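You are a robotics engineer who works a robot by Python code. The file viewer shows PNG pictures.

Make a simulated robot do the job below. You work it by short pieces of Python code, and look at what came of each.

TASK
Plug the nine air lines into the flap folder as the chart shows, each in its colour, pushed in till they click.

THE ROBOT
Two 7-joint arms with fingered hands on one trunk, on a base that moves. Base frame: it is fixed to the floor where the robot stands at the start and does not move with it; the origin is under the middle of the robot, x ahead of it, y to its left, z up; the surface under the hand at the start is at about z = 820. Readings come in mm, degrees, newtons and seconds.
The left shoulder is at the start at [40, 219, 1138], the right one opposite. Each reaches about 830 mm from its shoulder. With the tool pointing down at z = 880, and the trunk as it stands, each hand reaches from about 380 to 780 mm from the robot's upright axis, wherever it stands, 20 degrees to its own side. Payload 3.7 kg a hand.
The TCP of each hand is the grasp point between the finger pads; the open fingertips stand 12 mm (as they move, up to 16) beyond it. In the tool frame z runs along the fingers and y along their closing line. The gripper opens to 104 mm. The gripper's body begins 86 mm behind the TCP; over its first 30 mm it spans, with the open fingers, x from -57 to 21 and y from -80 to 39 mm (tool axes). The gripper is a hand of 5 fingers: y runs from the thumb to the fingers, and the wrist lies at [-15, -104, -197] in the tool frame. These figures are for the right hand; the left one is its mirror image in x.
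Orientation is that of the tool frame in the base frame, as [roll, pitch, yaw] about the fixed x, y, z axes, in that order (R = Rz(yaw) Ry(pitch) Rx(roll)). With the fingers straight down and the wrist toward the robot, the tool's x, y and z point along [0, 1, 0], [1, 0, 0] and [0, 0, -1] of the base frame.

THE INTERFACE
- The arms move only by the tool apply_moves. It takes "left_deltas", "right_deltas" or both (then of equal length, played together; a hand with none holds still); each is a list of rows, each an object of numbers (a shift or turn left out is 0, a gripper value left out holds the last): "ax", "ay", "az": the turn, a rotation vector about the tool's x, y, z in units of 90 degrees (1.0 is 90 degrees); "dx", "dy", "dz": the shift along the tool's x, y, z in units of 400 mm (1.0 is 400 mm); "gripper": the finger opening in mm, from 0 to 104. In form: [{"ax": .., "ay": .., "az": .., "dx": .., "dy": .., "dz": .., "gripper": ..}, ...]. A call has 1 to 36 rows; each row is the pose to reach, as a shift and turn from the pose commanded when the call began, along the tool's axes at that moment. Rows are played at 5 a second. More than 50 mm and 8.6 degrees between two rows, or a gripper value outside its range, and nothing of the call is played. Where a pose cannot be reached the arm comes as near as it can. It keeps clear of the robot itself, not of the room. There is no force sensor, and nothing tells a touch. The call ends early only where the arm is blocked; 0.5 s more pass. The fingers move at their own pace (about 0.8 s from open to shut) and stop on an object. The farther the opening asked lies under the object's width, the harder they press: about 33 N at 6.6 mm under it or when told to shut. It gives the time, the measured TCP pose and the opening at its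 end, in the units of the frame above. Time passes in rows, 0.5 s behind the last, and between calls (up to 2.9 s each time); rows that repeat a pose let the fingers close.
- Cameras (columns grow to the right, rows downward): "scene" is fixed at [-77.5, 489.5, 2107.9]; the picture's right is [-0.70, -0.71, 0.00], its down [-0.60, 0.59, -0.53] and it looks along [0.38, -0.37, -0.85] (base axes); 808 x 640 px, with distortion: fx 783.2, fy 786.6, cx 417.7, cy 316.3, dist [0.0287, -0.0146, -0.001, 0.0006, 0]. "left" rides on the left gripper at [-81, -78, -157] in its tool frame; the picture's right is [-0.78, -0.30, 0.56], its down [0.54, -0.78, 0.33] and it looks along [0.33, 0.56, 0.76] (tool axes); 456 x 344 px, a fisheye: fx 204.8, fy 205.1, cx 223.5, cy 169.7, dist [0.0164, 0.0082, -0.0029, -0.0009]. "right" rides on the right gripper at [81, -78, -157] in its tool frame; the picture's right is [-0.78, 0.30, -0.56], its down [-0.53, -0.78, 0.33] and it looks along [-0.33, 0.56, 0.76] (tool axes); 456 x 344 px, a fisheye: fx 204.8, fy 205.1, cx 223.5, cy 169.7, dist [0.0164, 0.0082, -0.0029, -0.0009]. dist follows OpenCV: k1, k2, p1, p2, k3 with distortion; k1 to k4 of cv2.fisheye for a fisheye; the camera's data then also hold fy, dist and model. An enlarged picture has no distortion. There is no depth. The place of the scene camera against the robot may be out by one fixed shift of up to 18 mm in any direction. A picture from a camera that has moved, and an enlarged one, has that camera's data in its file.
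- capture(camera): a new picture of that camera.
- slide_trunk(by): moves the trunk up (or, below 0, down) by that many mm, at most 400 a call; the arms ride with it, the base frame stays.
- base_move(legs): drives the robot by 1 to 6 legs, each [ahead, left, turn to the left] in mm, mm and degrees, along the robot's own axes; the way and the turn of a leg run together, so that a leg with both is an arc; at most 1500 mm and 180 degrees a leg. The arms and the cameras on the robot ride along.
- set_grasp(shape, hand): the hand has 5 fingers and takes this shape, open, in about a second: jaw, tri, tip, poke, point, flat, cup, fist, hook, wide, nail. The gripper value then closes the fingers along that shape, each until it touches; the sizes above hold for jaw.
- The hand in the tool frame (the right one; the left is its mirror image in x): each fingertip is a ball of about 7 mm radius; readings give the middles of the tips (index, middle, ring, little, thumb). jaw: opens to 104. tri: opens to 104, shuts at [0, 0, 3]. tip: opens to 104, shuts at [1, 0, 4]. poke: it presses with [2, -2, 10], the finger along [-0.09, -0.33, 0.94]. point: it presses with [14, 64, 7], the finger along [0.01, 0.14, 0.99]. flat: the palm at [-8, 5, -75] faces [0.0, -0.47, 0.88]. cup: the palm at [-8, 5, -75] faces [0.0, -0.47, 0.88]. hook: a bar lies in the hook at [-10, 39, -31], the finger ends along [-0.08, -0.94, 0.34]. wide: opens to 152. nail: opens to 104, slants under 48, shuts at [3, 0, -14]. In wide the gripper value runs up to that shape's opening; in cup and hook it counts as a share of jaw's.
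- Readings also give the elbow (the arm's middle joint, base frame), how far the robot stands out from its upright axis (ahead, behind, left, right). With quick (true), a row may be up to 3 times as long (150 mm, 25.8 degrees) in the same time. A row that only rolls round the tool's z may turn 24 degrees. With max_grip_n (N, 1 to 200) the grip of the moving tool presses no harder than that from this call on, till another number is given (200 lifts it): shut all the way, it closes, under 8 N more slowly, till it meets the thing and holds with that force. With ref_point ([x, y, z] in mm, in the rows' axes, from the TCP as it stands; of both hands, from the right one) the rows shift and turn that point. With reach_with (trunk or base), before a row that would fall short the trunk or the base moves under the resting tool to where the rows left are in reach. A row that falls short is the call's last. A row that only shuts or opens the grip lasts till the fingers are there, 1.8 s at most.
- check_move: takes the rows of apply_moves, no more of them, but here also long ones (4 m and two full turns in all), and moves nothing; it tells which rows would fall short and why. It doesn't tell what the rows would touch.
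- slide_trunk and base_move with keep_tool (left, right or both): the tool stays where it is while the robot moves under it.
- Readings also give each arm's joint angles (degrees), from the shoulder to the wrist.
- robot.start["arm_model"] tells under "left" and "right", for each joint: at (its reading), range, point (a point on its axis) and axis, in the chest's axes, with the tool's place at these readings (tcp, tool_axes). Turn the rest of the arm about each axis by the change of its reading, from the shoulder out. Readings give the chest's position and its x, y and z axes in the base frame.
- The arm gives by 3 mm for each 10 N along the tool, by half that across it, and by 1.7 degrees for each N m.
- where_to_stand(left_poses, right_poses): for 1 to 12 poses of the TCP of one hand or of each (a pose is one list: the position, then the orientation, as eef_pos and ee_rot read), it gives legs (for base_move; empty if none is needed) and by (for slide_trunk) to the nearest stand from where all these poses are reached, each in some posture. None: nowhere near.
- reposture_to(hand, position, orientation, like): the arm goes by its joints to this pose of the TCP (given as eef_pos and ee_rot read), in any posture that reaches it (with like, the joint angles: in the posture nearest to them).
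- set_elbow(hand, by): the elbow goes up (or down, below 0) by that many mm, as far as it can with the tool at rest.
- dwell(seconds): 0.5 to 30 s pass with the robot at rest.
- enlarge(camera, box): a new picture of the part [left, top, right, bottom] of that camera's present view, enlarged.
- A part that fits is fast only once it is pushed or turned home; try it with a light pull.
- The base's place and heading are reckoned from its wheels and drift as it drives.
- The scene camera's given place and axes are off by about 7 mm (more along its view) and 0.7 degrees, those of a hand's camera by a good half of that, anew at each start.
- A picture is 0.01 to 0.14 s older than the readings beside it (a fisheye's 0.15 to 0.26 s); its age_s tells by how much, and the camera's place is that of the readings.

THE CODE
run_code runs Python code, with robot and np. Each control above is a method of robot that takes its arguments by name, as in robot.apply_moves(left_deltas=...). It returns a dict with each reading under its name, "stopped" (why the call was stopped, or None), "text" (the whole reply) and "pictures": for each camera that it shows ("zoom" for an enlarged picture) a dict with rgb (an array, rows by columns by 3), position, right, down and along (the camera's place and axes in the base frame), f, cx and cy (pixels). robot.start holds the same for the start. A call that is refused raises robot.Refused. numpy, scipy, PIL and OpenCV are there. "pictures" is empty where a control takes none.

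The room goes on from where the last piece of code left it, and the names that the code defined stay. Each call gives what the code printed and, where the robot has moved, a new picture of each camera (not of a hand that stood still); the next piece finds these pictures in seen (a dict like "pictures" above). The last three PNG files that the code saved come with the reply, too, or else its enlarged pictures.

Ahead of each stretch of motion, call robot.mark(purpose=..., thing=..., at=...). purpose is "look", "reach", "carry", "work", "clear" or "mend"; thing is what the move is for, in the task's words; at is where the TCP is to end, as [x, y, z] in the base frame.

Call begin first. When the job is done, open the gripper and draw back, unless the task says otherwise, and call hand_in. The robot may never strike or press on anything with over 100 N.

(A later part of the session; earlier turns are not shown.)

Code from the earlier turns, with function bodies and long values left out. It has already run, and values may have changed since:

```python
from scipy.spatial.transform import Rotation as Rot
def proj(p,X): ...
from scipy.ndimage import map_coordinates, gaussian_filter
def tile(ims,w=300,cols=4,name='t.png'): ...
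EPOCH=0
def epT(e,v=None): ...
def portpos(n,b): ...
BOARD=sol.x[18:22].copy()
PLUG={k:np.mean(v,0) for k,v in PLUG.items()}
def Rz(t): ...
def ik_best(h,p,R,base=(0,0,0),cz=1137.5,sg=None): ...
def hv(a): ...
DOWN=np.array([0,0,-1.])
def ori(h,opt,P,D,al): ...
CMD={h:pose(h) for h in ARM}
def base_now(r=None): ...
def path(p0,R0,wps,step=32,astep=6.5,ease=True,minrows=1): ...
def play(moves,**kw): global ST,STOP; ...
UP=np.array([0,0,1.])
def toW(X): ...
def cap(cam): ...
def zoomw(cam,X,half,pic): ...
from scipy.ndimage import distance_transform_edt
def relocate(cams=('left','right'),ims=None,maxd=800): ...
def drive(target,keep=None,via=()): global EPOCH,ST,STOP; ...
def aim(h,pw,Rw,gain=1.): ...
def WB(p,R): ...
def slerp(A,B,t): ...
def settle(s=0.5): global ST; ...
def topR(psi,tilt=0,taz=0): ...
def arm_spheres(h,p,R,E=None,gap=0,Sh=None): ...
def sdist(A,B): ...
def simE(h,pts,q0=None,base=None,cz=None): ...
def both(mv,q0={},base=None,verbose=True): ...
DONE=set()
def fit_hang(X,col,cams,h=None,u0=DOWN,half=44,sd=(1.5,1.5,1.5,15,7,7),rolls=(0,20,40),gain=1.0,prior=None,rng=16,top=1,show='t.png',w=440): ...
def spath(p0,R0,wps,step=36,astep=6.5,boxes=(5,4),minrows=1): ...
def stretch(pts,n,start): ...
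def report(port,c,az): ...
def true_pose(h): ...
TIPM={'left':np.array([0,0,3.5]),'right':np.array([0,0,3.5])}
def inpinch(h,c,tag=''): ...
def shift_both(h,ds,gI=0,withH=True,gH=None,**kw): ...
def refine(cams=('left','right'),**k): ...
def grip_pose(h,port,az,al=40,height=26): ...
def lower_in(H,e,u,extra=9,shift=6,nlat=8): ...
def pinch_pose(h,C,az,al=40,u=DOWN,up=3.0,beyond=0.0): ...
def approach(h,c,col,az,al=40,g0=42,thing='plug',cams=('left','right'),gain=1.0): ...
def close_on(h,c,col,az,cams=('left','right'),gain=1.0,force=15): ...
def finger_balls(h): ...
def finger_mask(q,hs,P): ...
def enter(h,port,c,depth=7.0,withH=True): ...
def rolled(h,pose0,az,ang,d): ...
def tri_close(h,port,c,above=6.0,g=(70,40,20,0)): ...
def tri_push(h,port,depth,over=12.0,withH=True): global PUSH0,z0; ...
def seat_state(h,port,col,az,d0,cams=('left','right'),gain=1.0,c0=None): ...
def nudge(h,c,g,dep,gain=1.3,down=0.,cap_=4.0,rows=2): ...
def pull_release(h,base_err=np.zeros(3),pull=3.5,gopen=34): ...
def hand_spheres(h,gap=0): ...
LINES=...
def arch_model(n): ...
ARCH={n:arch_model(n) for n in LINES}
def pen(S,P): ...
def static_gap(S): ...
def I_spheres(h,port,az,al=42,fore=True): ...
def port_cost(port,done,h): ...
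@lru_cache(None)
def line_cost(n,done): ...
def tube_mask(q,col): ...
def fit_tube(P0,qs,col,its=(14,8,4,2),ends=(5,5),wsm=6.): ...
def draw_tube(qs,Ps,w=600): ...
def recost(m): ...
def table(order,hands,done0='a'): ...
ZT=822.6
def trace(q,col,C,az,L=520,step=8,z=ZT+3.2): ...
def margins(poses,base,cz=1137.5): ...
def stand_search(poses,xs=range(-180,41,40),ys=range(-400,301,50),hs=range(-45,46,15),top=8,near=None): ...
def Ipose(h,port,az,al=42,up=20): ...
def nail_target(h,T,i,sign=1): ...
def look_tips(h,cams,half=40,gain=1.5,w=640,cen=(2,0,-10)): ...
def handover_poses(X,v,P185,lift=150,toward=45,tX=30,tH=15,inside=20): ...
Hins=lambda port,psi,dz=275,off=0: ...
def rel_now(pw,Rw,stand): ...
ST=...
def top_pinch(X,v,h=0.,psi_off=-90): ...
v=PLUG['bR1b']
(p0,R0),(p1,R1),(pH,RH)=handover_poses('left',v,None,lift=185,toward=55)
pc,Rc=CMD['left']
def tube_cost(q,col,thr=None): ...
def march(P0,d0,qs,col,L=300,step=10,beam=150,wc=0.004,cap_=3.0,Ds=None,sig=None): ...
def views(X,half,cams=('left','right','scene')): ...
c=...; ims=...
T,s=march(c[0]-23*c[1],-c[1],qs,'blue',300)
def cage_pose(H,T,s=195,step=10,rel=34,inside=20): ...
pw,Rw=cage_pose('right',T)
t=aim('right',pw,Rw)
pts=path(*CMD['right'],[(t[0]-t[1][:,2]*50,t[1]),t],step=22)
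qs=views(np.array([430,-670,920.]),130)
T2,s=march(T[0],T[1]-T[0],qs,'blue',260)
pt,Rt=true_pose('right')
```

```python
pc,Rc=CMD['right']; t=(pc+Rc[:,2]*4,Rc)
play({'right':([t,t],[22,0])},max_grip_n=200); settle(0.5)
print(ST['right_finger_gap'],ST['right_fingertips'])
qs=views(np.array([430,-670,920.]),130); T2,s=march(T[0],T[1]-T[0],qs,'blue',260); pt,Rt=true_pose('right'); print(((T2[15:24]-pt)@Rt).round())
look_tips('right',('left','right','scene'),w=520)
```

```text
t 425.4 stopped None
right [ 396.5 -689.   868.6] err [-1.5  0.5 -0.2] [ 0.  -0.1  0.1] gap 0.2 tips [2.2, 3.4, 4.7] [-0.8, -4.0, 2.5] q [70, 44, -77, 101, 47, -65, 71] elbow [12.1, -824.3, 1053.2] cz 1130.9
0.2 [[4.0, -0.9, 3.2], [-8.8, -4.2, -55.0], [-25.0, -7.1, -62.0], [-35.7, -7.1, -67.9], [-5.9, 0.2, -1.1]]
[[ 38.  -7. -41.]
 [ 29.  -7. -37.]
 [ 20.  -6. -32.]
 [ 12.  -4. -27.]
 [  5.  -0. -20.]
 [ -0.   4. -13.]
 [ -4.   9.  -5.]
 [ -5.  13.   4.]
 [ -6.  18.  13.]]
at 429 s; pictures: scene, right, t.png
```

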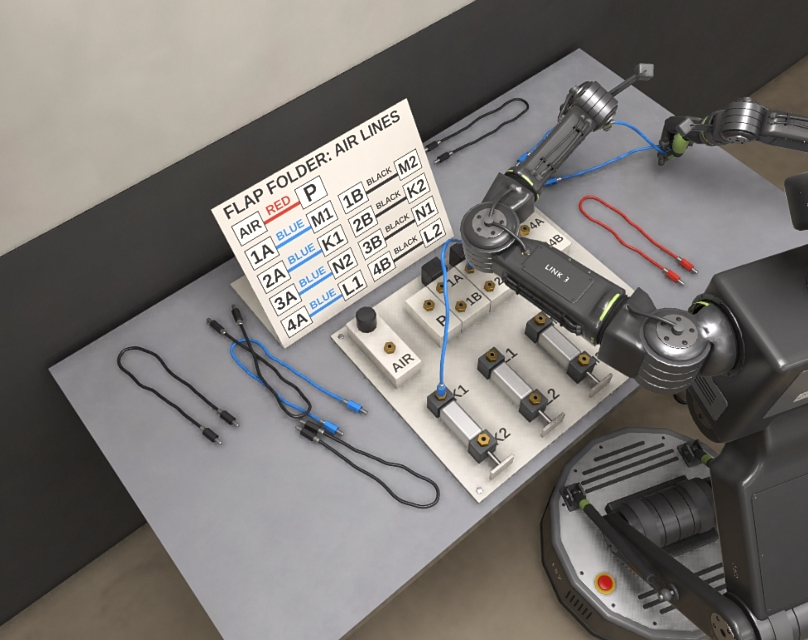

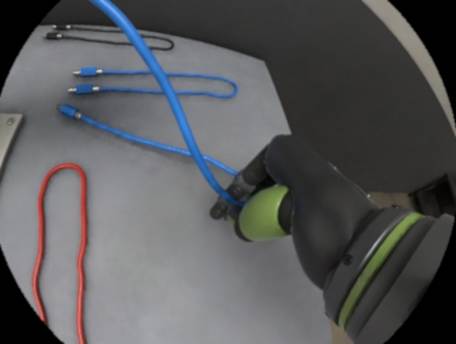

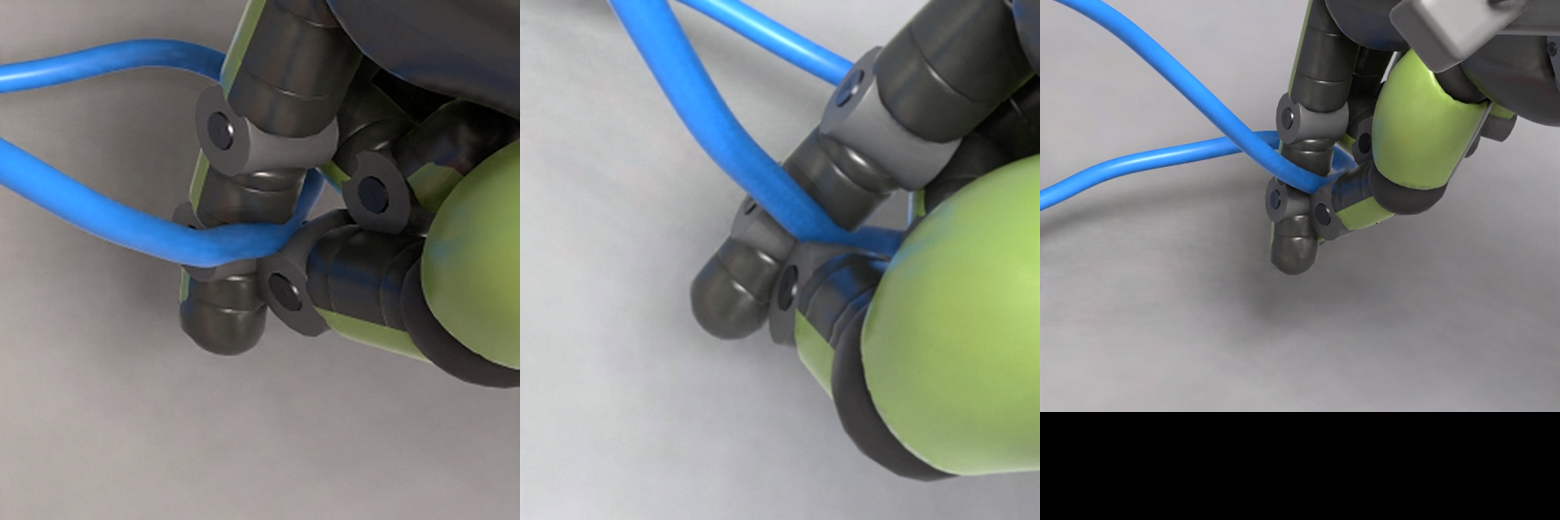

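```python
pc,Rc=CMD['right']; t=WB(np.array([412,-660,1150.]),topR(-30,8,240))
pts=spath(pc,Rc,[(np.array([pc[0],pc[1],1020.]),Rc),t],step=30); both({'right':pts})
robot.mark(purpose='carry',thing='blue line: lift it by the tube',at=t[0].tolist())
play({'right':(pts,None)}); settle(0.5)
qs=views(np.array([440,-620,1020.]),220); tile([q['rgb'] for q in qs],520,3)
print(ST['left_finger_gap'],ST['left_fingertips'],ST['right_fingertips'])
```

```text
right 17 rows; min margin 24 end 25 jump 4 q [106, 29, -74, 85, 73, -90, 62] elbow [  77. -778. 1218.]
  arms gap 64 at row 10 spheres [25, 24] end 80
t 433.3 stopped None
right [ 414.5 -653.8 1149.7] err [-0.7  0.4 -0.3] [ 0.3 -0.1 -0.1] gap 0.2 tips [3.6, -7.0, -0.7] [-5.0, 5.2, -3.2] q [101, 28, -67, 87, 68, -95, 61] elbow [90.1, -782.0, 1198.7] cz 1134.1
9.3 [[-1.1, 9.0, 2.2], [8.3, -1.9, -59.1], [25.0, -3.1, -65.2], [37.2, -5.8, -70.8], [-0.1, -9.3, 2.3]] [[3.6, -7.0, -0.7], [-9.1, -2.3, -59.0], [-25.7, -4.3, -65.5], [-36.7, -4.4, -70.7], [-5.0, 5.2, -3.2]]
at 435 s; pictures: scene, right, left, t.png
```

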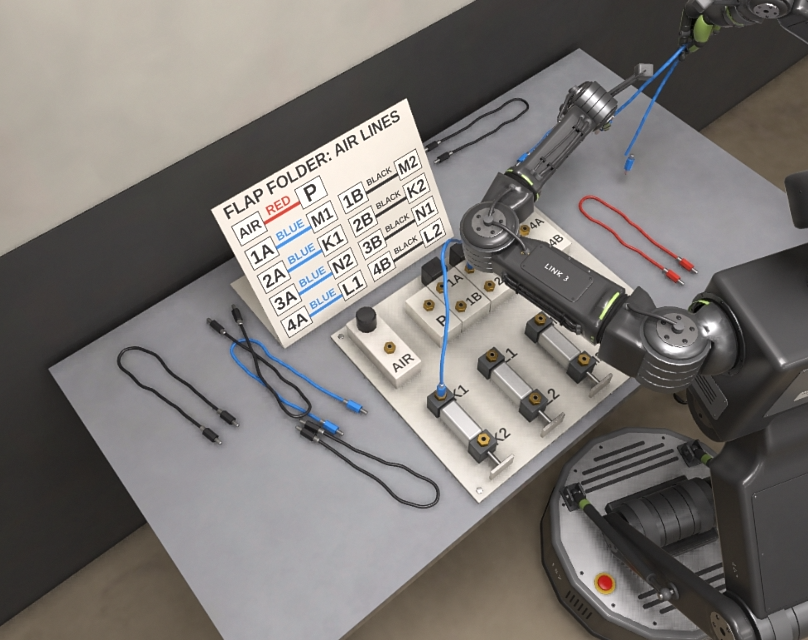

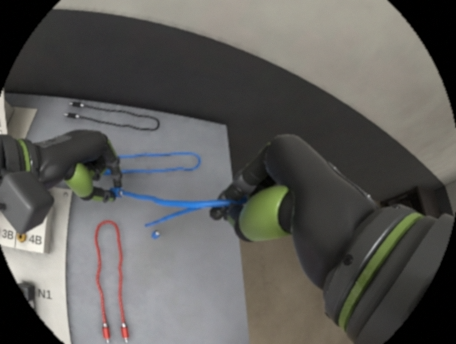

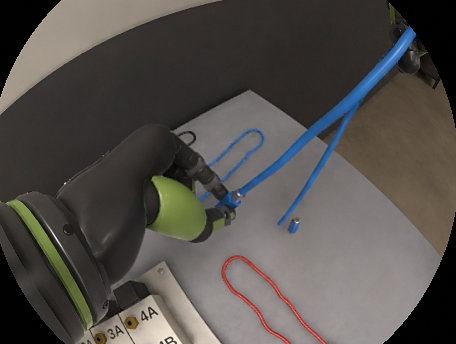

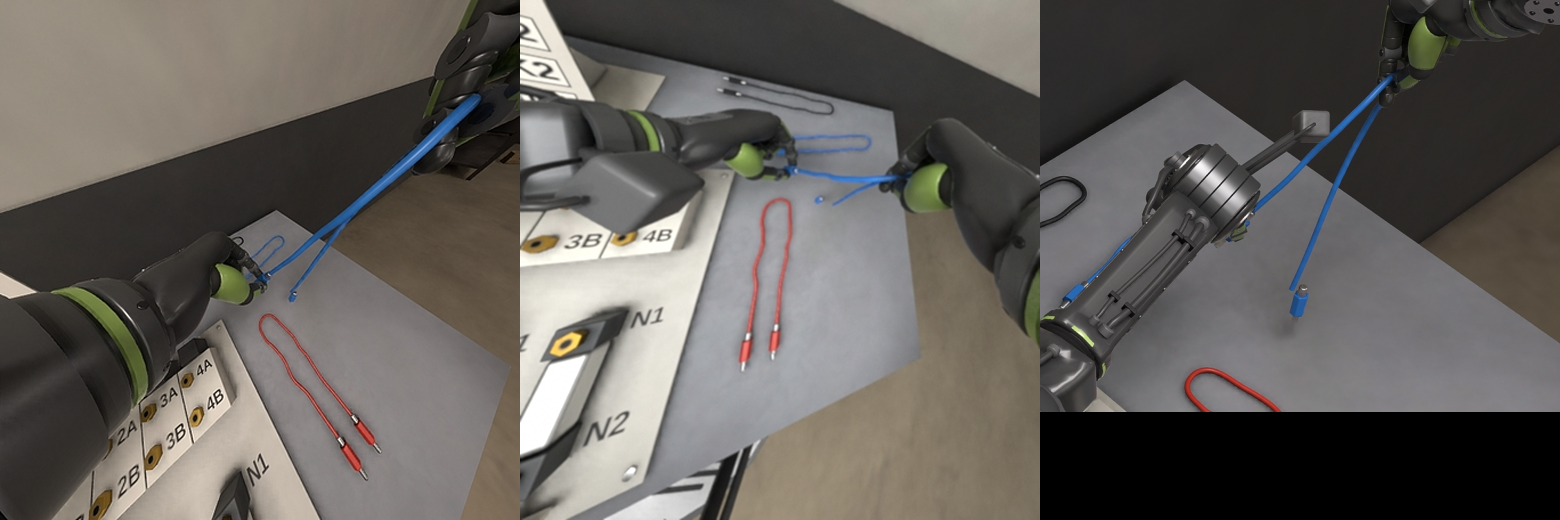

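```python
ims=[]
for k in range(2):
    ims+=[q['rgb'] for q in views(np.array([440,-610,865.]),60)]
pt,Rt=true_pose('left'); ims+=[q['rgb'] for q in views(pt,40)]
tile(ims,420,3); print(robot.capture(camera='left').get('time'))
```

```text
None
at 443 s; pictures: t.png
```

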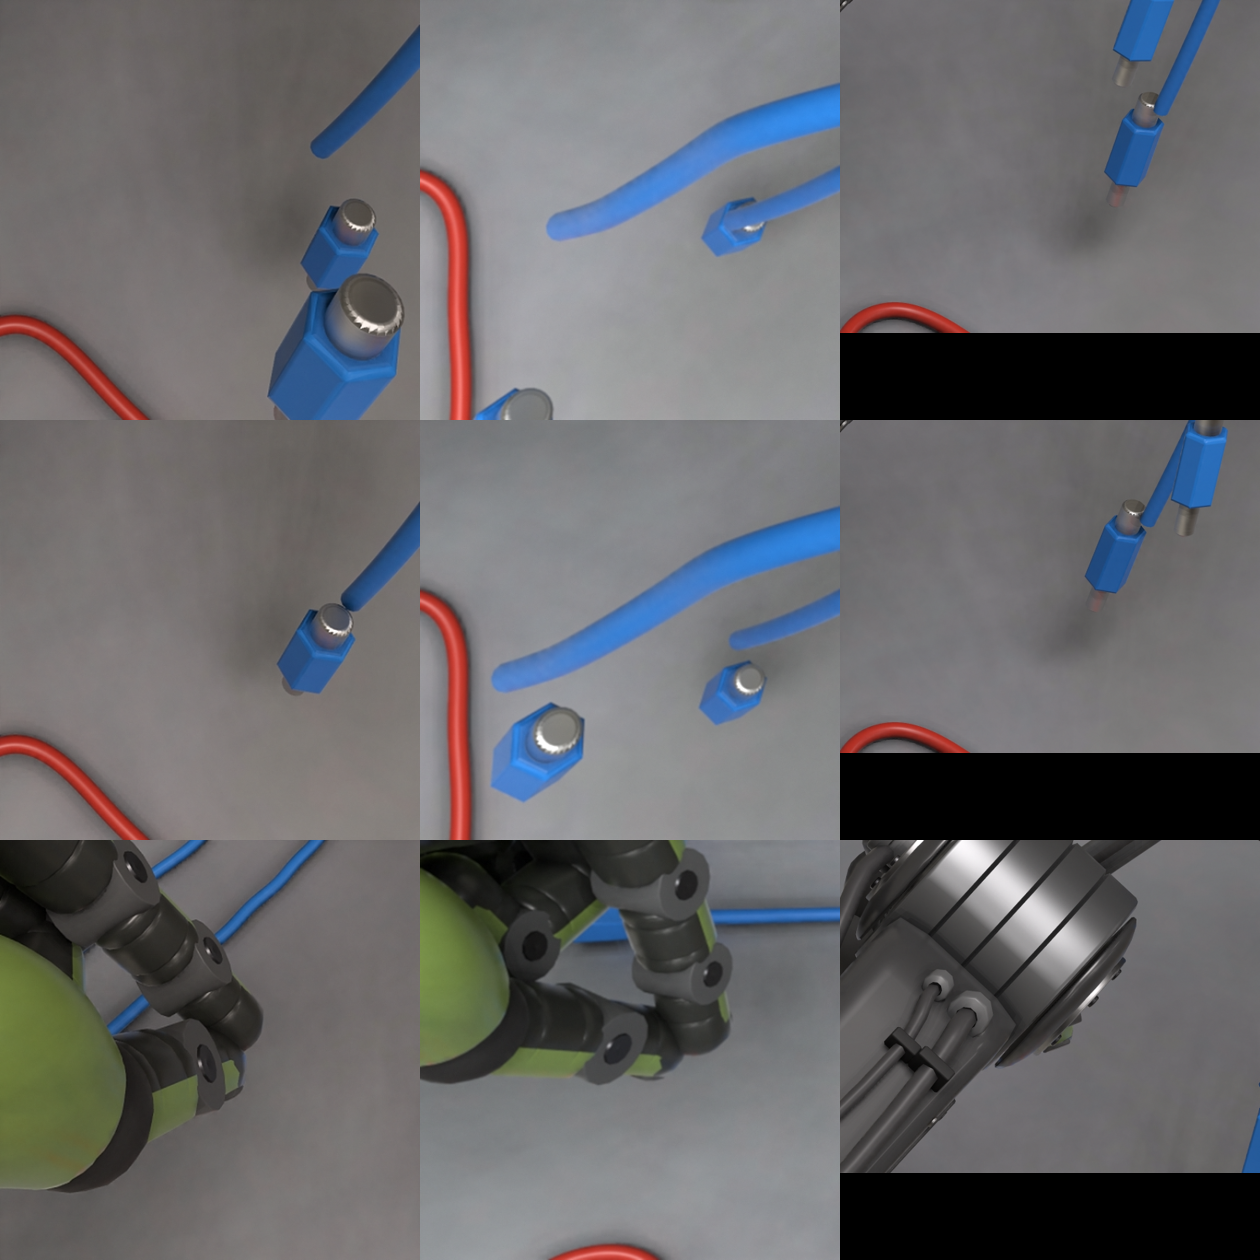

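```python
pt,Rt=true_pose('right')
def legs(H,col,cams=('left','right','scene'),Ls=(190,290),half=200):
    pt,Rt=true_pose(H); qs=views(pt-UP*140,half,cams); sx=1 if H=='right' else -1; X=pt+Rt@[0,0,-18]; out=[]
    Ds=[tube_cost(q,col) for q in qs]
    for sg,L in zip((1,-1),Ls):
        d=Rt@np.array([sx*sg*0.8,0,0.1 if sg>0 else 0.7]); T,s=march(X+d*12,d,qs,col,L,Ds=Ds); out.append(T)
    return out,qs
(Ts,Tl),qs=legs('right','blue'); print((Ts[::3]-pt).round()); print((Tl[::3]-pt).round())
tile(draw_tube(qs,[Ts,Tl]),520,3); print(pt.round())
```

```text
[[   4.    6.   18.]
 [  -6.   34.   14.]
 [ -10.   57.   -4.]
 [ -13.   71.  -30.]
 [ -18.   79.  -58.]
 [ -21.   85.  -88.]
 [ -25.   89. -117.]]
[[  -5.   -9.    8.]
 [  -7.   -9.  -21.]
 [   1.   -6.  -50.]
 [   2.   -1.  -79.]
 [   1.   12. -106.]
 [  -1.   26. -132.]
 [  -3.   38. -159.]
 [  -3.   44. -189.]
 [  -3.   45. -219.]
 [  -3.   44. -249.]]
[ 413. -660. 1150.]
at 447 s; pictures: t.png
```

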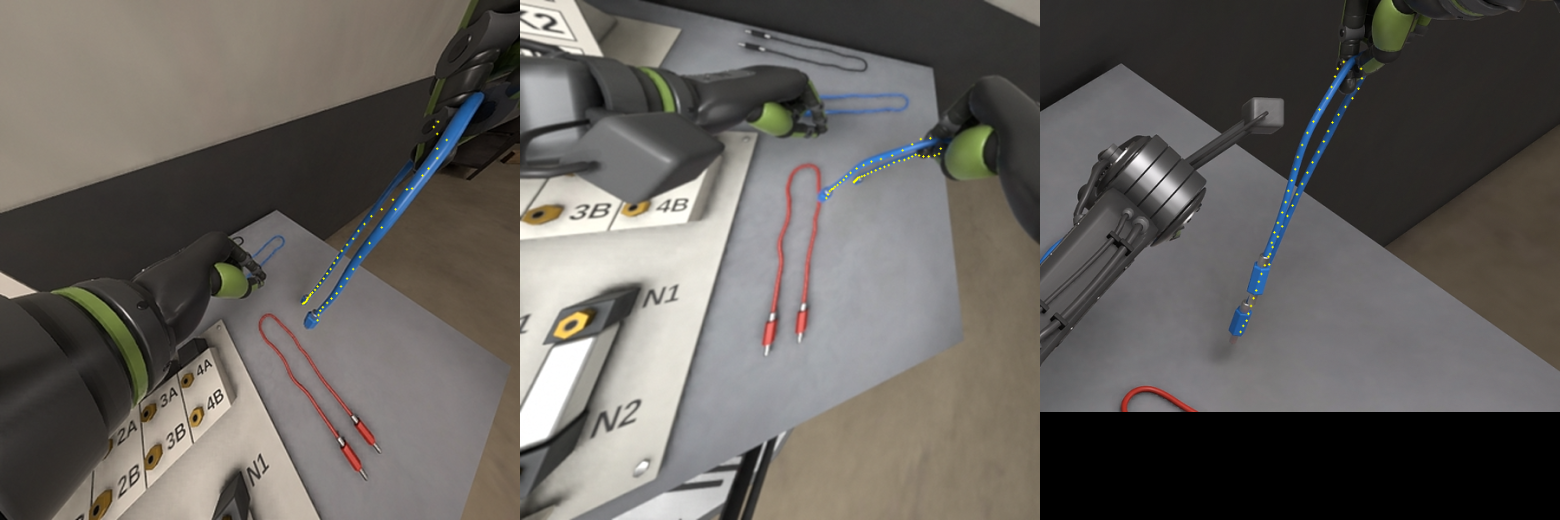

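```python
cL,qs,i1=fit_hang(pt+[-3,44,-283],'blue',('left','right','scene'),show=None,rng=22,w=330)
cS,qs,i2=fit_hang(pt+[-27,92,-150],'blue',('left','right','scene'),show=None,rng=22,w=330)
tile(i1+i2,400,3); print(cL[0]-pt,cS[0]-pt)
```

```text
score 0.776 C [ 416.3 -626.4  881.7] u [-0.042  0.134 -0.99 ] flat az 5 tip [ 415.2 -622.8  854.9] coarse 0.78
score 0.776 C [ 416.3 -626.4  881.7] u [-0.043  0.134 -0.99 ] flat az 5 tip [ 415.1 -622.8  855. ] coarse 0.78
score 0.916 C [ 387.9 -567.3 1004.9] u [-0.125  0.192 -0.973] flat az 28 tip [ 384.6 -562.1  978.6] coarse 0.74
score 0.911 C [ 387.9 -567.2 1004.9] u [-0.126  0.188 -0.974] flat az 23 tip [ 384.5 -562.2  978.6] coarse 0.74
[   3.45892029   33.2570633  -268.04388522] [ -24.90071327   92.43187742 -144.79547181]
at 450 s; pictures: t.png
```

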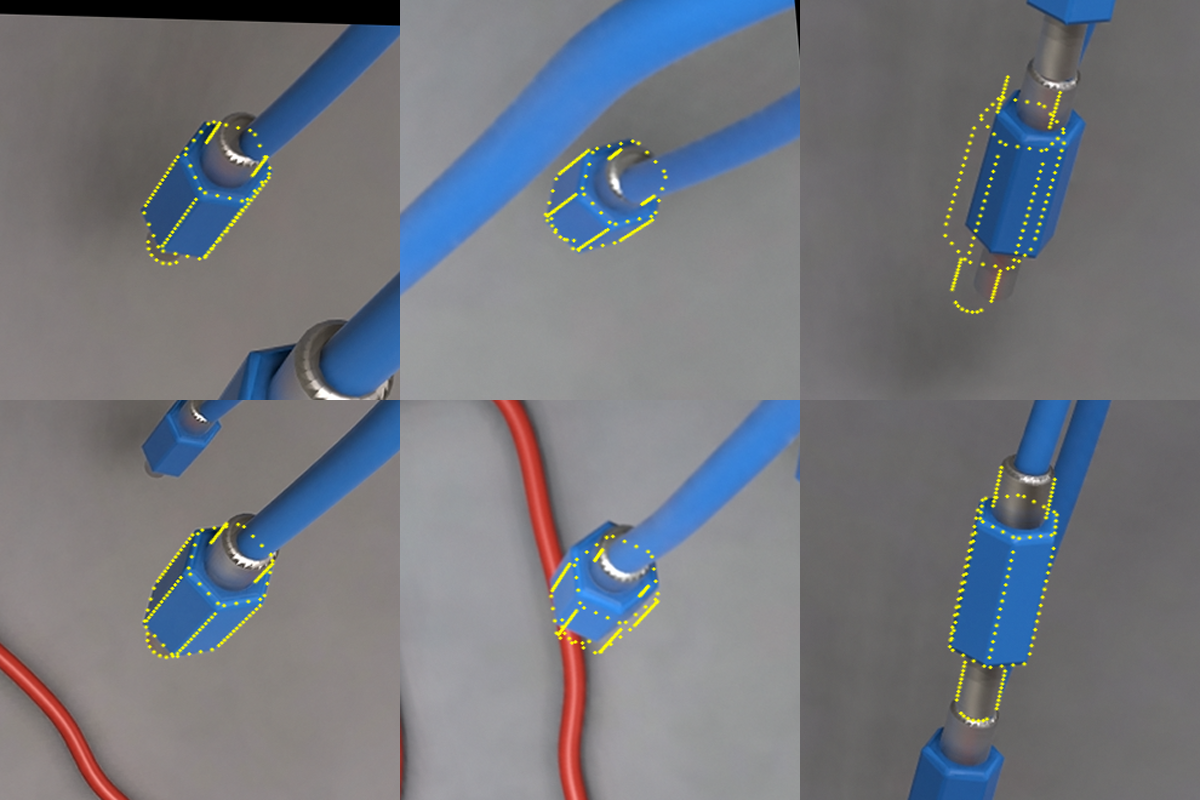

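```python
RH0=Rt.copy(); OFF={'L':cL[0]-pt,'S':cS[0]-pt}; PSI0=-30
def Hover(H,port,leg,psi,gap=12,tilt=0):
    Q=Rz(np.radians(psi-PSI0)); R=Q@RH0
    if tilt: R=Rot.from_rotvec(np.cross(UP,hv(psi+180))*np.radians(tilt)).as_matrix()@R
    return (H,portpos(port,BOARD)+UP*(27+gap)-Q@OFF[leg],R)
for psi,tilt in((60,0),(70,0),(70,15),(55,15)):
    print(psi,tilt)
    o=stand_search([Hover('right','1A','L',psi,45,tilt),Hover('right','1A','L',psi,0,tilt),Hover('right','M1','S',psi,10,tilt),Ipose('left','1A',110),Ipose('left','M1',135)],xs=range(-140,21,40),ys=range(-300,1,50),hs=range(-30,31,10),top=4)
```

```text
60 0
(-20, 0, 0) [30, 34, 37, 31, 32]
(-20, -100, 10) [36, 41, 27, 27, 27]
(20, 0, 0) [31, 37, 28, 36, 26]
(-20, -50, 0) [32, 37, 35, 36, 25]
70 0
(-20, -100, 10) [31, 35, 30, 27, 27]
(20, 0, 0) [27, 32, 30, 36, 26]
(-20, -50, 0) [26, 31, 38, 36, 25]
(-20, 0, 0) [24, 30, 39, 31, 32]
70 15
(-20, 0, 0) [32, 36, 36, 31, 32]
(-60, -50, 0) [30, 37, 43, 28, 32]
(-60, -100, 0) [29, 39, 42, 27, 27]
(20, 0, 0) [33, 37, 27, 36, 26]
55 15
(-20, 0, 0) [41, 45, 29, 31, 32]
(-60, 0, -10) [29, 39, 47, 36, 31]
(-60, -50, 0) [43, 47, 35, 28, 32]
(-60, -100, 0) [45, 50, 34, 27, 27]
at 450 s; pictures: none, as the robot has not moved
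```

```python
def drive_check(stand,ride,keep,n=6,q0={}):
    """ride: {h:(p,R)} in the present base frame; keep: {h:(p,R)}"""
    b0=base_now()[0]; AP=np.vstack([ARCH[m] for m in ARCH if LINES[m][0] in DONE])
    for t in np.linspace(0,1,n):
        b=b0+(np.array(stand)-b0)*t; Rb=Rz(np.radians(b[2]-b0[2])); S={}; o=[]
        for h,(p,R) in list(ride.items())+list(keep.items()):
            if h in ride: p=np.r_[b[:2],0]+Rb@(p-np.r_[b0[:2],0]); R=Rb@R
            m,Q,E=ik_best(h,p,R,b,sg=-1); S[h]=arm_spheres(h,p,R,E,40); o+=[h,p.round(),'m',round(m),'arch',round(pen(S[h],AP).max()),'st',round(static_gap(S[h]))]
        print(b.round(),*o,'arms',round(sdist(S['left'],S['right'])[0]))
def clear_check(h,pts,gap=40,extra=None,every=2):
    AP=np.vstack([ARCH[m] for m in ARCH if LINES[m][0] in DONE]+([extra] if extra is not None else [])); O=simE(h,pts); o=[]
    for (p,R),oo in list(zip(pts,O))[::-every][::-1]:
        S=arm_spheres(h,p,R,oo[1],gap); S[:,:3]=toW(S[:,:3]); o.append((round(pen(S,AP).max()),round(static_gap(S)),round((S[:,2]-S[:,3]).min())))
    print(h,'(tube, chart/knob, lowest):',o)
STAND=(-30,-50,0)
RI=ori('left','A',DOWN,-hv(110),42)
tl=rel_now(np.array([440,30,1150.]),RI,STAND); print(tl[0])
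pl=path(*CMD['left'],[(CMD['left'][0]+[0,45,30],CMD['left'][1]),tl],step=40,astep=8); both({'left':pl})
(Ts,Tl),qs=legs('right','blue')
clear_check('left',pl,20,np.vstack([Ts,Tl]))
drive_check(STAND,{'left':tl},{'right':CMD['right']})
```

```text
[ 400.94343463 -449.21308364 1150.        ]
left 24 rows; min margin 18 end 18 jump 12 q [89, 34, -55, 75, 135, -97, -118] elbow [ 385. -108. 1140.]
  arms gap 80 at row 0 spheres [25, 24] end 127
left (tube, chart/knob, lowest): [(5, 228, 1037), (2, 227, 1053), (-7, 230, 1067), (7, 211, 1059), (21, 195, 1037), (28, 185, 1020), (17, 182, 1007), (12, 191, 1018), (5, 201, 1029), (0, 214, 1039), (-4, 234, 1067), (-9, 244, 1080)]
[ -60. -325.  -25.] left [ 401. -449. 1150.] m 22 arch -13 st 248 right [ 415. -654. 1150.] m 42 arch -483 st 463 arms 127
[ -54. -270.  -20.] left [ 416. -354. 1150.] m 22 arch -32 st 239 right [ 415. -654. 1150.] m 41 arch -483 st 463 arms 208
[ -48. -215.  -15.] left [ 428. -259. 1150.] m 22 arch -78 st 251 right [ 415. -654. 1150.] m 38 arch -483 st 463 arms 294
[ -42. -160.  -10.] left [ 436. -163. 1150.] m 22 arch -67 st 269 right [ 415. -654. 1150.] m 37 arch -483 st 463 arms 384
[ -36. -105.   -5.] left [ 440.  -67. 1150.] m 22 arch -32 st 253 right [ 415. -654. 1150.] m 37 arch -483 st 463 arms 475
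[-30. -50.   0.] left [ 441.   29. 1150.] m 22 arch -77 st 239 right [ 415. -654. 1150.] m 40 arch -483 st 463 arms 566
at 450 s; pictures: 2976_zoom.png, 2978_zoom.png, 2980_zoom.png
```

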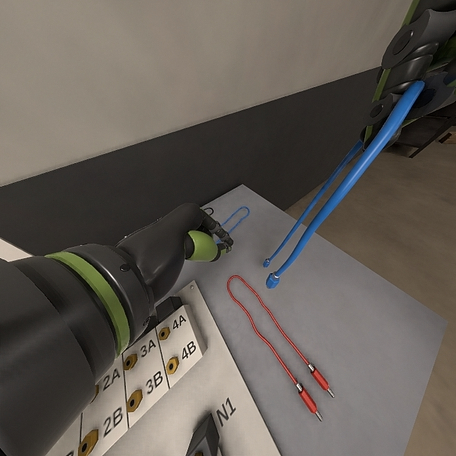

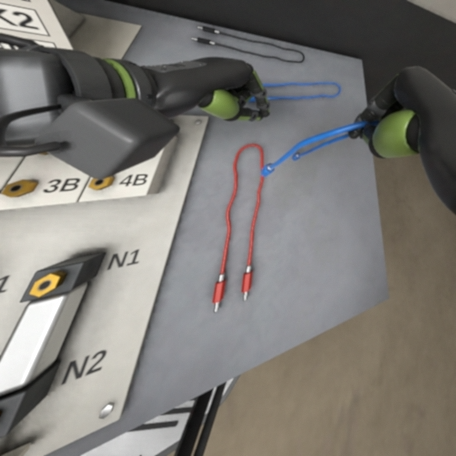

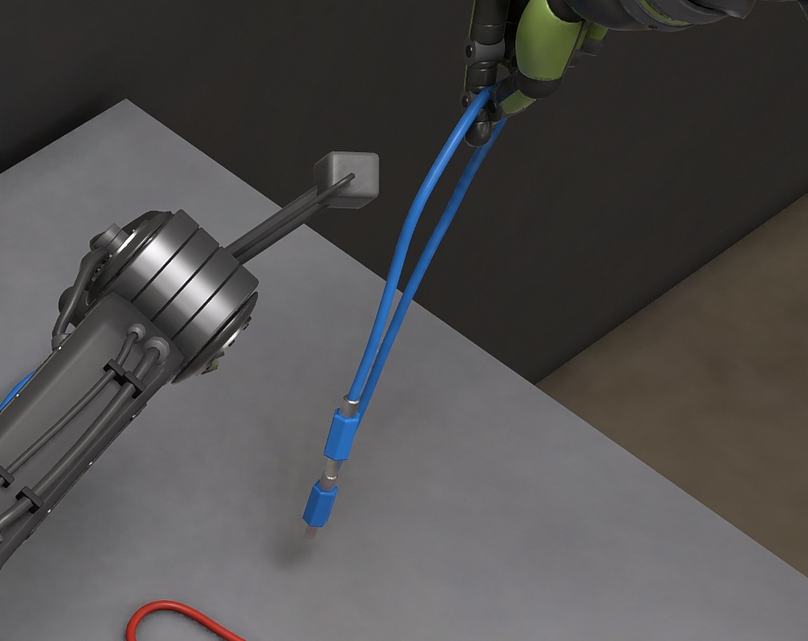

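```python
pc,Rc=CMD['left']; tl=(np.array([455,-470,1135.]),slerp(Rc,WB(pc,topR(-22))[1],0.5))
pl=path(pc,Rc,[tl],step=36,astep=8); both({'left':pl}); clear_check('left',pl,30,np.vstack([Ts,Tl]),1)
drive_check(STAND,{'left':tl},{'right':CMD['right']},n=9)
```

```text
left 6 rows; min margin 30 end 30 jump 5 q [105, 35, -74, 98, 77, -85, 70] elbow [ 375.  -99. 1208.]
  arms gap 37 at row 4 spheres [25, 25] end 39
left (tube, chart/knob, lowest): [(-11, 242, 1020), (-16, 254, 1046), (-26, 260, 1071), (-40, 268, 1097), (-51, 275, 1115), (-57, 280, 1124)]
[ -60. -325.  -25.] left [ 455. -470. 1135.] m 45 arch -124 st 275 right [ 415. -654. 1150.] m 42 arch -483 st 463 arms 39
[ -57. -291.  -22.] left [ 466. -408. 1135.] m 45 arch -131 st 245 right [ 415. -654. 1150.] m 42 arch -483 st 463 arms 94
[ -53. -256.  -18.] left [ 475. -345. 1135.] m 45 arch -148 st 221 right [ 415. -654. 1150.] m 40 arch -483 st 463 arms 152
[ -49. -222.  -15.] left [ 483. -282. 1135.] m 45 arch -149 st 205 right [ 415. -654. 1150.] m 40 arch -483 st 463 arms 210
[ -45. -188.  -12.] left [ 489. -219. 1135.] m 45 arch -103 st 204 right [ 415. -654. 1150.] m 38 arch -483 st 463 arms 268
[ -41. -153.   -9.] left [ 494. -156. 1135.] m 45 arch -63 st 206 right [ 415. -654. 1150.] m 36 arch -483 st 463 arms 327
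[ -38. -119.   -6.] left [ 497.  -93. 1135.] m 45 arch -34 st 210 right [ 415. -654. 1150.] m 35 arch -483 st 463 arms 385
[-34. -84.  -3.] left [ 499.  -30. 1135.] m 45 arch -48 st 215 right [ 415. -654. 1150.] m 39 arch -483 st 463 arms 444
[-30. -50.   0.] left [ 499.   33. 1135.] m 45 arch -95 st 218 right [ 415. -654. 1150.] m 40 arch -483 st 463 arms 502
at 450 s; pictures: none, as the robot has not moved
```

```python
tl=(np.array([460,-465,1130.]),Rc); pl=path(pc,Rc,[tl],step=36); both({'left':pl})
robot.mark(purpose='clear',thing='left hand off the blue line',at=tl[0].tolist())
play({'left':(pl,42)})
robot.mark(purpose='carry',thing='blue line to port 1A',at=Hover('right','1A','L',65)[1].tolist())
r=drive(STAND,keep='right'); settle(0.5); ob=relocate(); print([(o['cam'],o['port']) for o in ob])
```

```text
left 6 rows; min margin 42 end 42 jump 4 q [104, 45, -79, 102, 83, -68, 73] elbow [ 366.  -48. 1197.]
  arms gap 67 at row 1 spheres [25, 24] end 89
t 452.3 stopped None
left [ 459.7 -465.2 1129.7] err [-0.3 -0.2 -0.3] [ 0.1 -0.1 -0.3] gap 42.0 tips [-0.2, 28.4, 3.8] [0.7, -29.7, 3.5] q [97, 43, -68, 102, 79, -74, 72] elbow [373.2, -58.7, 1171.7] cz 1134.0
legs [[-29.2, 283.2, 24.8]] now [-26.4 -42.1   0.6] stopped None t 458.6 [('left', [502.0, 50.0, 1132.0]), ('right', [419.0, -648.0, 1149.0])]
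drift [-2.29 -3.61 -0.17] n [('left', 11), ('right', 2)] rms 0.63
[('left', 'AIR'), ('left', 'P'), ('left', '1A'), ('left', '1B'), ('left', 'L1'), ('left', '3B'), ('left', 'M1'), ('left', 'M2'), ('left', '4A'), ('left', '4B'), ('left', 'N1'), ('right', '4A'), ('right', '4B')]
at 461 s; pictures: scene, right, left, 2997_zoom.png, 2999_zoom.png, 3000_zoom.png
```

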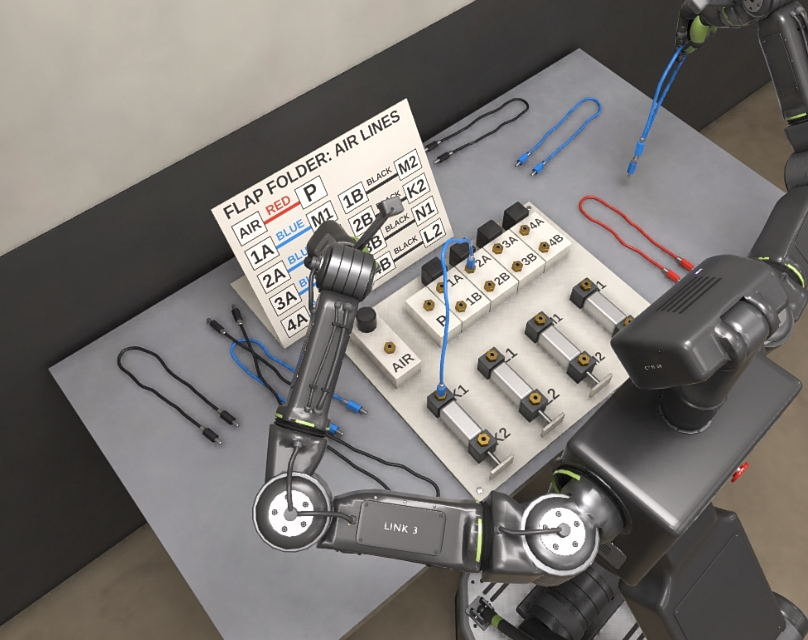

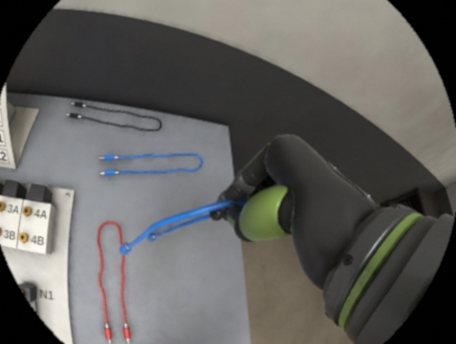

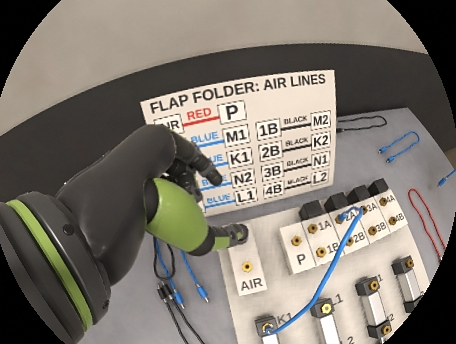

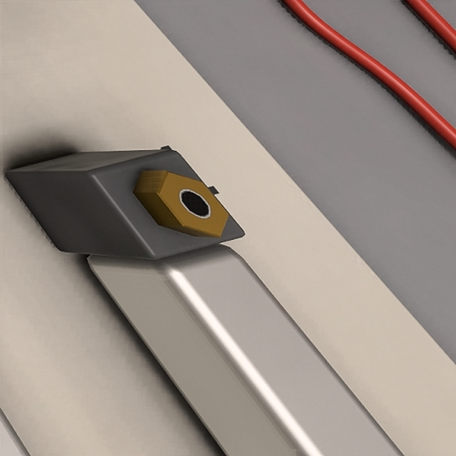

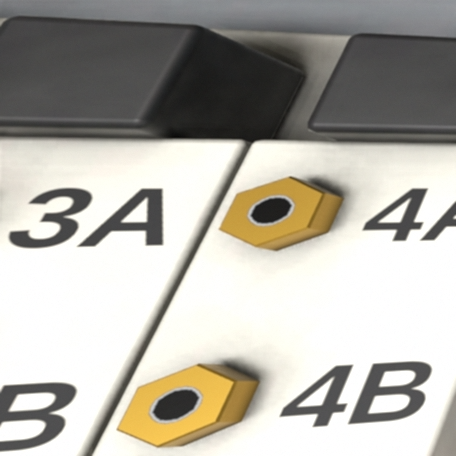

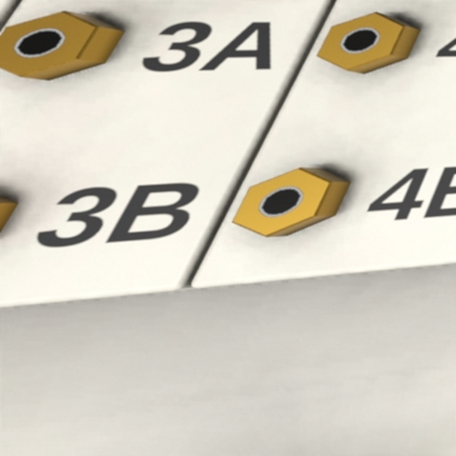

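```python
b=base_now()[0]
for psi in(65,75,85,95):
    print(psi,[[round(ik_best('right',*WB(*Hover('right','1A','L',psi,g,t)[1:]),b,sg=-1)[0]) for g in(50,0)] for t in(0,10,20)],[round(ik_best('right',*WB(*Hover('right','M1','S',psi,10,t)[1:]),b,sg=-1)[0]) for t in(0,10,20)])
print([(az,round(ik_best('left',*WB(*Ipose('left','1A',az)[1:]),b,sg=-1)[0])) for az in(90,100,110,120,130)])
def wait_pose(h,port,az,al=42,back=50,gap=12):
    p,R=pinch_pose(h,portpos(port,BOARD)+UP*(27+gap),az,al); return p-R[:,2]*back,R
def hang_pts(pts,leg):
    out=[]
    for p,R in pts:
        Re,_=epT(EPOCH); Rw=Re@R; a=np.arctan2(Rw[1,1],Rw[0,1])-np.arctan2(RH0[1,1],RH0[0,1]); out.append(toW(p)+Rz(a)@OFF[leg])
    return np.array(out)
def hang_check(pts,every=2):
    AP=np.vstack([ARCH[m] for m in ARCH if LINES[m][0] in DONE]); Hs=toW(np.array([p for p,R in pts]))
    for leg in OFF:
        C=hang_pts(pts,leg); o=[]
        for c_,h_ in list(zip(C,Hs))[::-every][::-1]:
            X=np.array([c_+UP*z for z in np.arange(-27,h_[2]-c_[2]-40,8)]); o.append(round(np.linalg.norm(X[:,None]-AP[None],axis=2).min()))
        print(leg,'to tubes',o,'tip z',(C[::-every][::-1,2]-27).round().astype(int).tolist())
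_,pe,Re_=Hover('right','1A','L',85,12,10)
mid1=(np.array([470,-520,1215.]),slerp(RH0,Re_,0.35)); mid2=(np.array([560,-250,1228.]),slerp(RH0,Re_,0.9)); mid3=(pe+[18,-10,30],Re_)
pr=spath(*CMD['right'],[WB(*mid1),WB(*mid2),WB(*mid3),WB(pe,Re_)],step=34)
pw,Rw=wait_pose('left','1A',100)
pl=path(*CMD['left'],[WB(np.array([500,60,1080.]),slerp(true_pose('left')[1],Rw,0.7)),WB(pw-Rw[:,2]*70+UP*20,Rw),WB(pw,Rw)],step=36,astep=8)
pl=stretch(pl,len(pr),CMD['left']); both({'left':pl,'right':pr}); hang_check(pr); clear_check('left',pl,42); clear_check('right',pr,0)
```

```text
65 [[27, 33], [34, 40], [40, 45]] [38, 35, 31]
75 [[20, 28], [28, 33], [33, 37]] [41, 38, 36]
85 [[-99, 20], [18, 25], [23, 29]] [40, 40, 40]
95 [[-99, 11], [-99, 15], [4, 19]] [36, 36, 37]
[(90, -99), (100, 22), (110, 33), (120, 40), (130, 45)]
left 28 rows; min margin 18 end 24 jump 12 q [80, 13, -73, 54, 131, -91, -145] elbow [ 321.  235. 1081.]
right 28 rows; min margin -99 end 23 jump 14 q [113, 19, -88, 41, 141, -92, -49] elbow [ 299. -341. 1249.]
  arms gap 113 at row 25 spheres [21, 0] end 118
L to tubes [421, 405, 373, 332, 289, 243, 197, 150, 106, 63, 42, 53, 43, 40] tip z [857, 868, 889, 910, 921, 925, 929, 931, 933, 933, 931, 924, 902, 896]
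S to tubes [373, 363, 344, 321, 296, 267, 236, 203, 169, 130, 78, 38, 23, 21] tip z [980, 992, 1013, 1033, 1044, 1048, 1052, 1054, 1056, 1056, 1054, 1048, 1025, 1019]
left (tube, chart/knob, lowest): [(-109, 216, 1102), (-116, 209, 1094), (-124, 201, 1086), (-127, 192, 1052), (-121, 183, 1021), (-115, 174, 997), (-106, 165, 979), (-99, 156, 986), (-91, 149, 994), (-70, 140, 1011), (-39, 131, 1023), (-20, 125, 1021), (-23, 104, 979), (-38, 85, 952)]
right (tube, chart/knob, lowest): [(-482, 459, 1095), (-477, 447, 1102), (-458, 424, 1117), (-429, 394, 1132), (-393, 356, 1146), (-353, 317, 1164), (-315, 281, 1182), (-280, 251, 1200), (-248, 234, 1207), (-215, 234, 1207), (-176, 245, 1207), (-146, 256, 1207), (-120, 248, 1185), (-113, 246, 1179)]
at 461 s; pictures: none, as the robot has not moved
```

```python
_,pe,Re_=Hover('right','1A','L',70,14,10)
mid1=(np.array([470,-520,1215.]),slerp(RH0,Re_,0.25)); mid2=(np.array([555,-250,1226.]),slerp(RH0,Re_,0.8)); mid3=(pe+[18,-10,28],Re_)
pr=spath(*CMD['right'],[WB(*mid1),WB(*mid2),WB(*mid3),WB(pe,Re_)],step=34)
pw,Rw=wait_pose('left','1A',115)
pl=path(*CMD['left'],[WB(np.array([500,60,1080.]),slerp(true_pose('left')[1],Rw,0.7)),WB(pw-Rw[:,2]*70+UP*20+[15,0,0],Rw),WB(pw,Rw)],step=36,astep=8)
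pl=stretch(pl,len(pr),CMD['left']); both({'left':pl,'right':pr}); hang_check(pr); clear_check('left',pl,42)
if min(o[2] for o in simE('right',pr))>10:
    robot.mark(purpose='carry',thing='blue line to port 1A',at=pr[-1][0].tolist())
    play({'left':(pl,None),'right':(pr,None)}); settle(1.0); refine()
    c,qs,_=fit_hang(portpos('1A',BOARD)+UP*41,'blue',('left','right'),h='left',rng=24,w=500); report('1A',c,115)
```

```text
left 25 rows; min margin 26 end 28 jump 12 q [62, 14, -46, 75, 104, -87, -121] elbow [293. 249. 999.]
right 25 rows; min margin 18 end 29 jump 8 q [104, 27, -66, 57, 117, -86, -27] elbow [ 298. -380. 1211.]
  arms gap 129 at row 22 spheres [21, 0] end 132
L to tubes [424, 411, 379, 327, 268, 210, 154, 102, 55, 41, 53, 43, 40] tip z [855, 863, 884, 911, 922, 926, 929, 930, 931, 930, 925, 904, 898]
S to tubes [375, 365, 341, 305, 263, 222, 181, 140, 101, 56, 29, 21, 23] tip z [978, 986, 1008, 1034, 1045, 1049, 1052, 1054, 1054, 1053, 1049, 1027, 1021]
left (tube, chart/knob, lowest): [(-106, 216, 1106), (-114, 212, 1099), (-121, 203, 1091), (-129, 194, 1084), (-123, 184, 1050), (-112, 174, 1021), (-101, 164, 996), (-92, 155, 999), (-72, 145, 998), (-32, 135, 989), (3, 129, 978), (-7, 111, 954), (-28, 92, 939)]
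t 467.5 stopped None
left [473.6 -84.7 957.9] err [ 0.2  1.5 -4.1] [-0.2 -0.3  0.1] gap 42.0 tips [-0.2, 28.4, 3.8] [0.7, -29.7, 3.5] q [67, 19, -55, 76, 112, -80, -123] elbow [297.0, 271.5, 1023.2] cz 1130.9
right [ 524.4 -118.9 1190.6] err [ 0.2  1.2 -2.6] [ 0.2  0.  -0.2] gap 0.2 tips [3.6, -7.0, -0.7] [-5.0, 5.2, -3.2] q [97, 23, -50, 59, 104, -93, -23] elbow [310.5, -368.0, 1183.7] cz 1130.9
left pose fix [-0.16  0.93 -1.3   0.01 -0.03  0.03] sd [0.15 0.13 0.22 0.04 0.03 0.03] ports ['AIR', 'P', '1A', '1B', '2B', 'L1', 'L2', '3B', 'M1'] rms 0.02
right pose fix [-0.64  1.77  0.1   0.11 -0.01  0.08] sd [0.51 0.64 0.25 0.08 0.06 0.02] ports ['P', '1B', 'K2', '2B', 'L1', 'L2', '3A', '3B'] rms 0.06
score 0.819 C [ 492.4 -135.6  933.5] u [-0.101  0.024 -0.995] flat az 20 tip [ 489.7 -135.   906.7] coarse 0.72
score 0.819 C [ 492.4 -135.6  933.6] u [-0.102  0.023 -0.995] flat az 21 tip [ 489.7 -135.   906.7] coarse 0.72
1A tip: forward 7.16 sideways -1.81 height 22.58 | lean forward -3.7 sideways -4.6
at 474 s; pictures: scene, right, left, t.png
```

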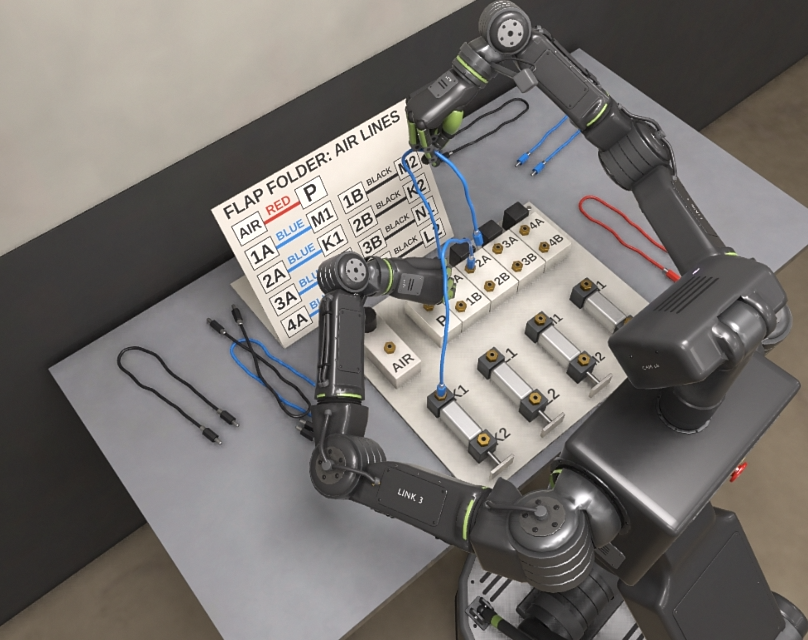

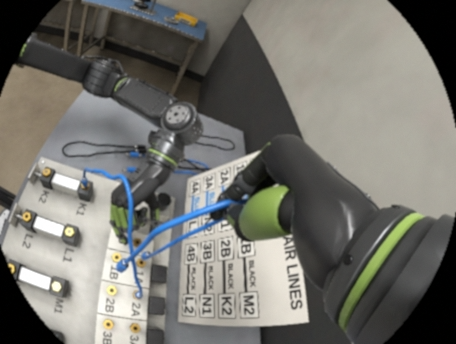

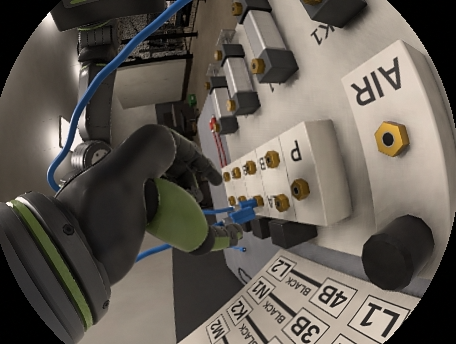

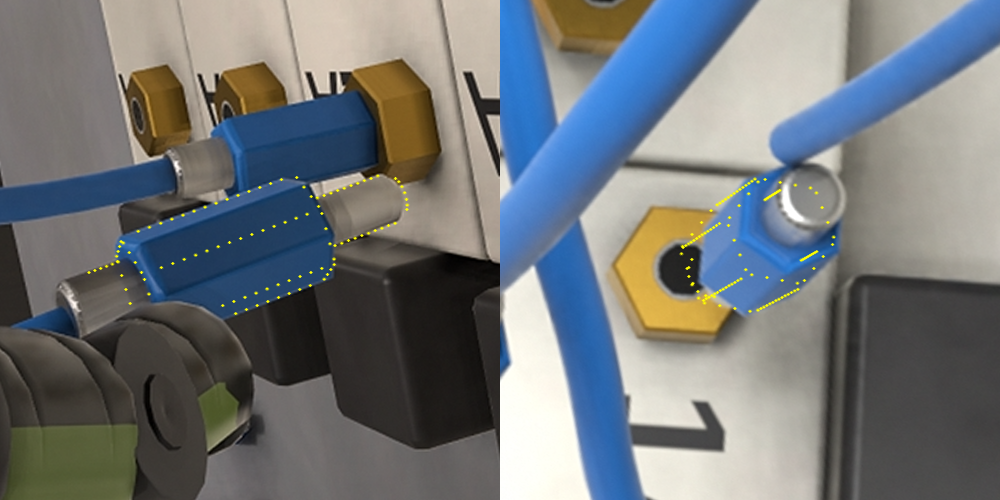

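```python
def still_fit(X,col,h,cams=('left','right'),u0=DOWN,rng=10,n=4,gain=1.0,tol=0.5):
    last=None
    for k in range(n):
        refine(cams); c,qs,ims=fit_hang(X,col,cams,h=h,rng=rng,u0=u0,w=500,gain=gain); X=c[0]; u0=c[1]; rng=6
        if last is not None and np.linalg.norm(c[0]-last)<tol: break
        last=c[0]
    return c
c=still_fit(c[0],'blue','left'); report('1A',c,115); print(true_pose('left')[0],true_pose('right')[0])
```

```text
right pose fix [-0.72  1.61  0.03  0.13 -0.02  0.09] sd [0.52 0.63 0.25 0.08 0.06 0.02] ports ['P', '1B', 'K2', '2B', 'L1', 'L2', '3A', '3B'] rms 0.06
score 1.114 C [ 491.8 -125.9  934.5] u [-0.088 -0.05  -0.995] flat az 51 tip [ 489.4 -127.3  907.6] coarse 0.73
score 1.114 C [ 491.8 -125.9  934.5] u [-0.087 -0.05  -0.995] flat az 51 tip [ 489.4 -127.3  907.6] coarse 0.73
score 1.103 C [ 491.7 -125.8  934.6] u [-0.091 -0.052 -0.994] flat az 52 tip [ 489.2 -127.2  907.7] coarse 0.72
score 1.103 C [ 491.7 -125.9  934.6] u [-0.092 -0.05  -0.995] flat az 52 tip [ 489.2 -127.2  907.7] coarse 0.72
1A tip: forward -0.05 sideways 1.00 height 23.62 | lean forward 0.5 sideways -6.0
[470.308181   -88.07043446 960.17657404] [ 520.5506042  -122.49682705 1190.68230958]
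at 475 s; pictures: t.png
```

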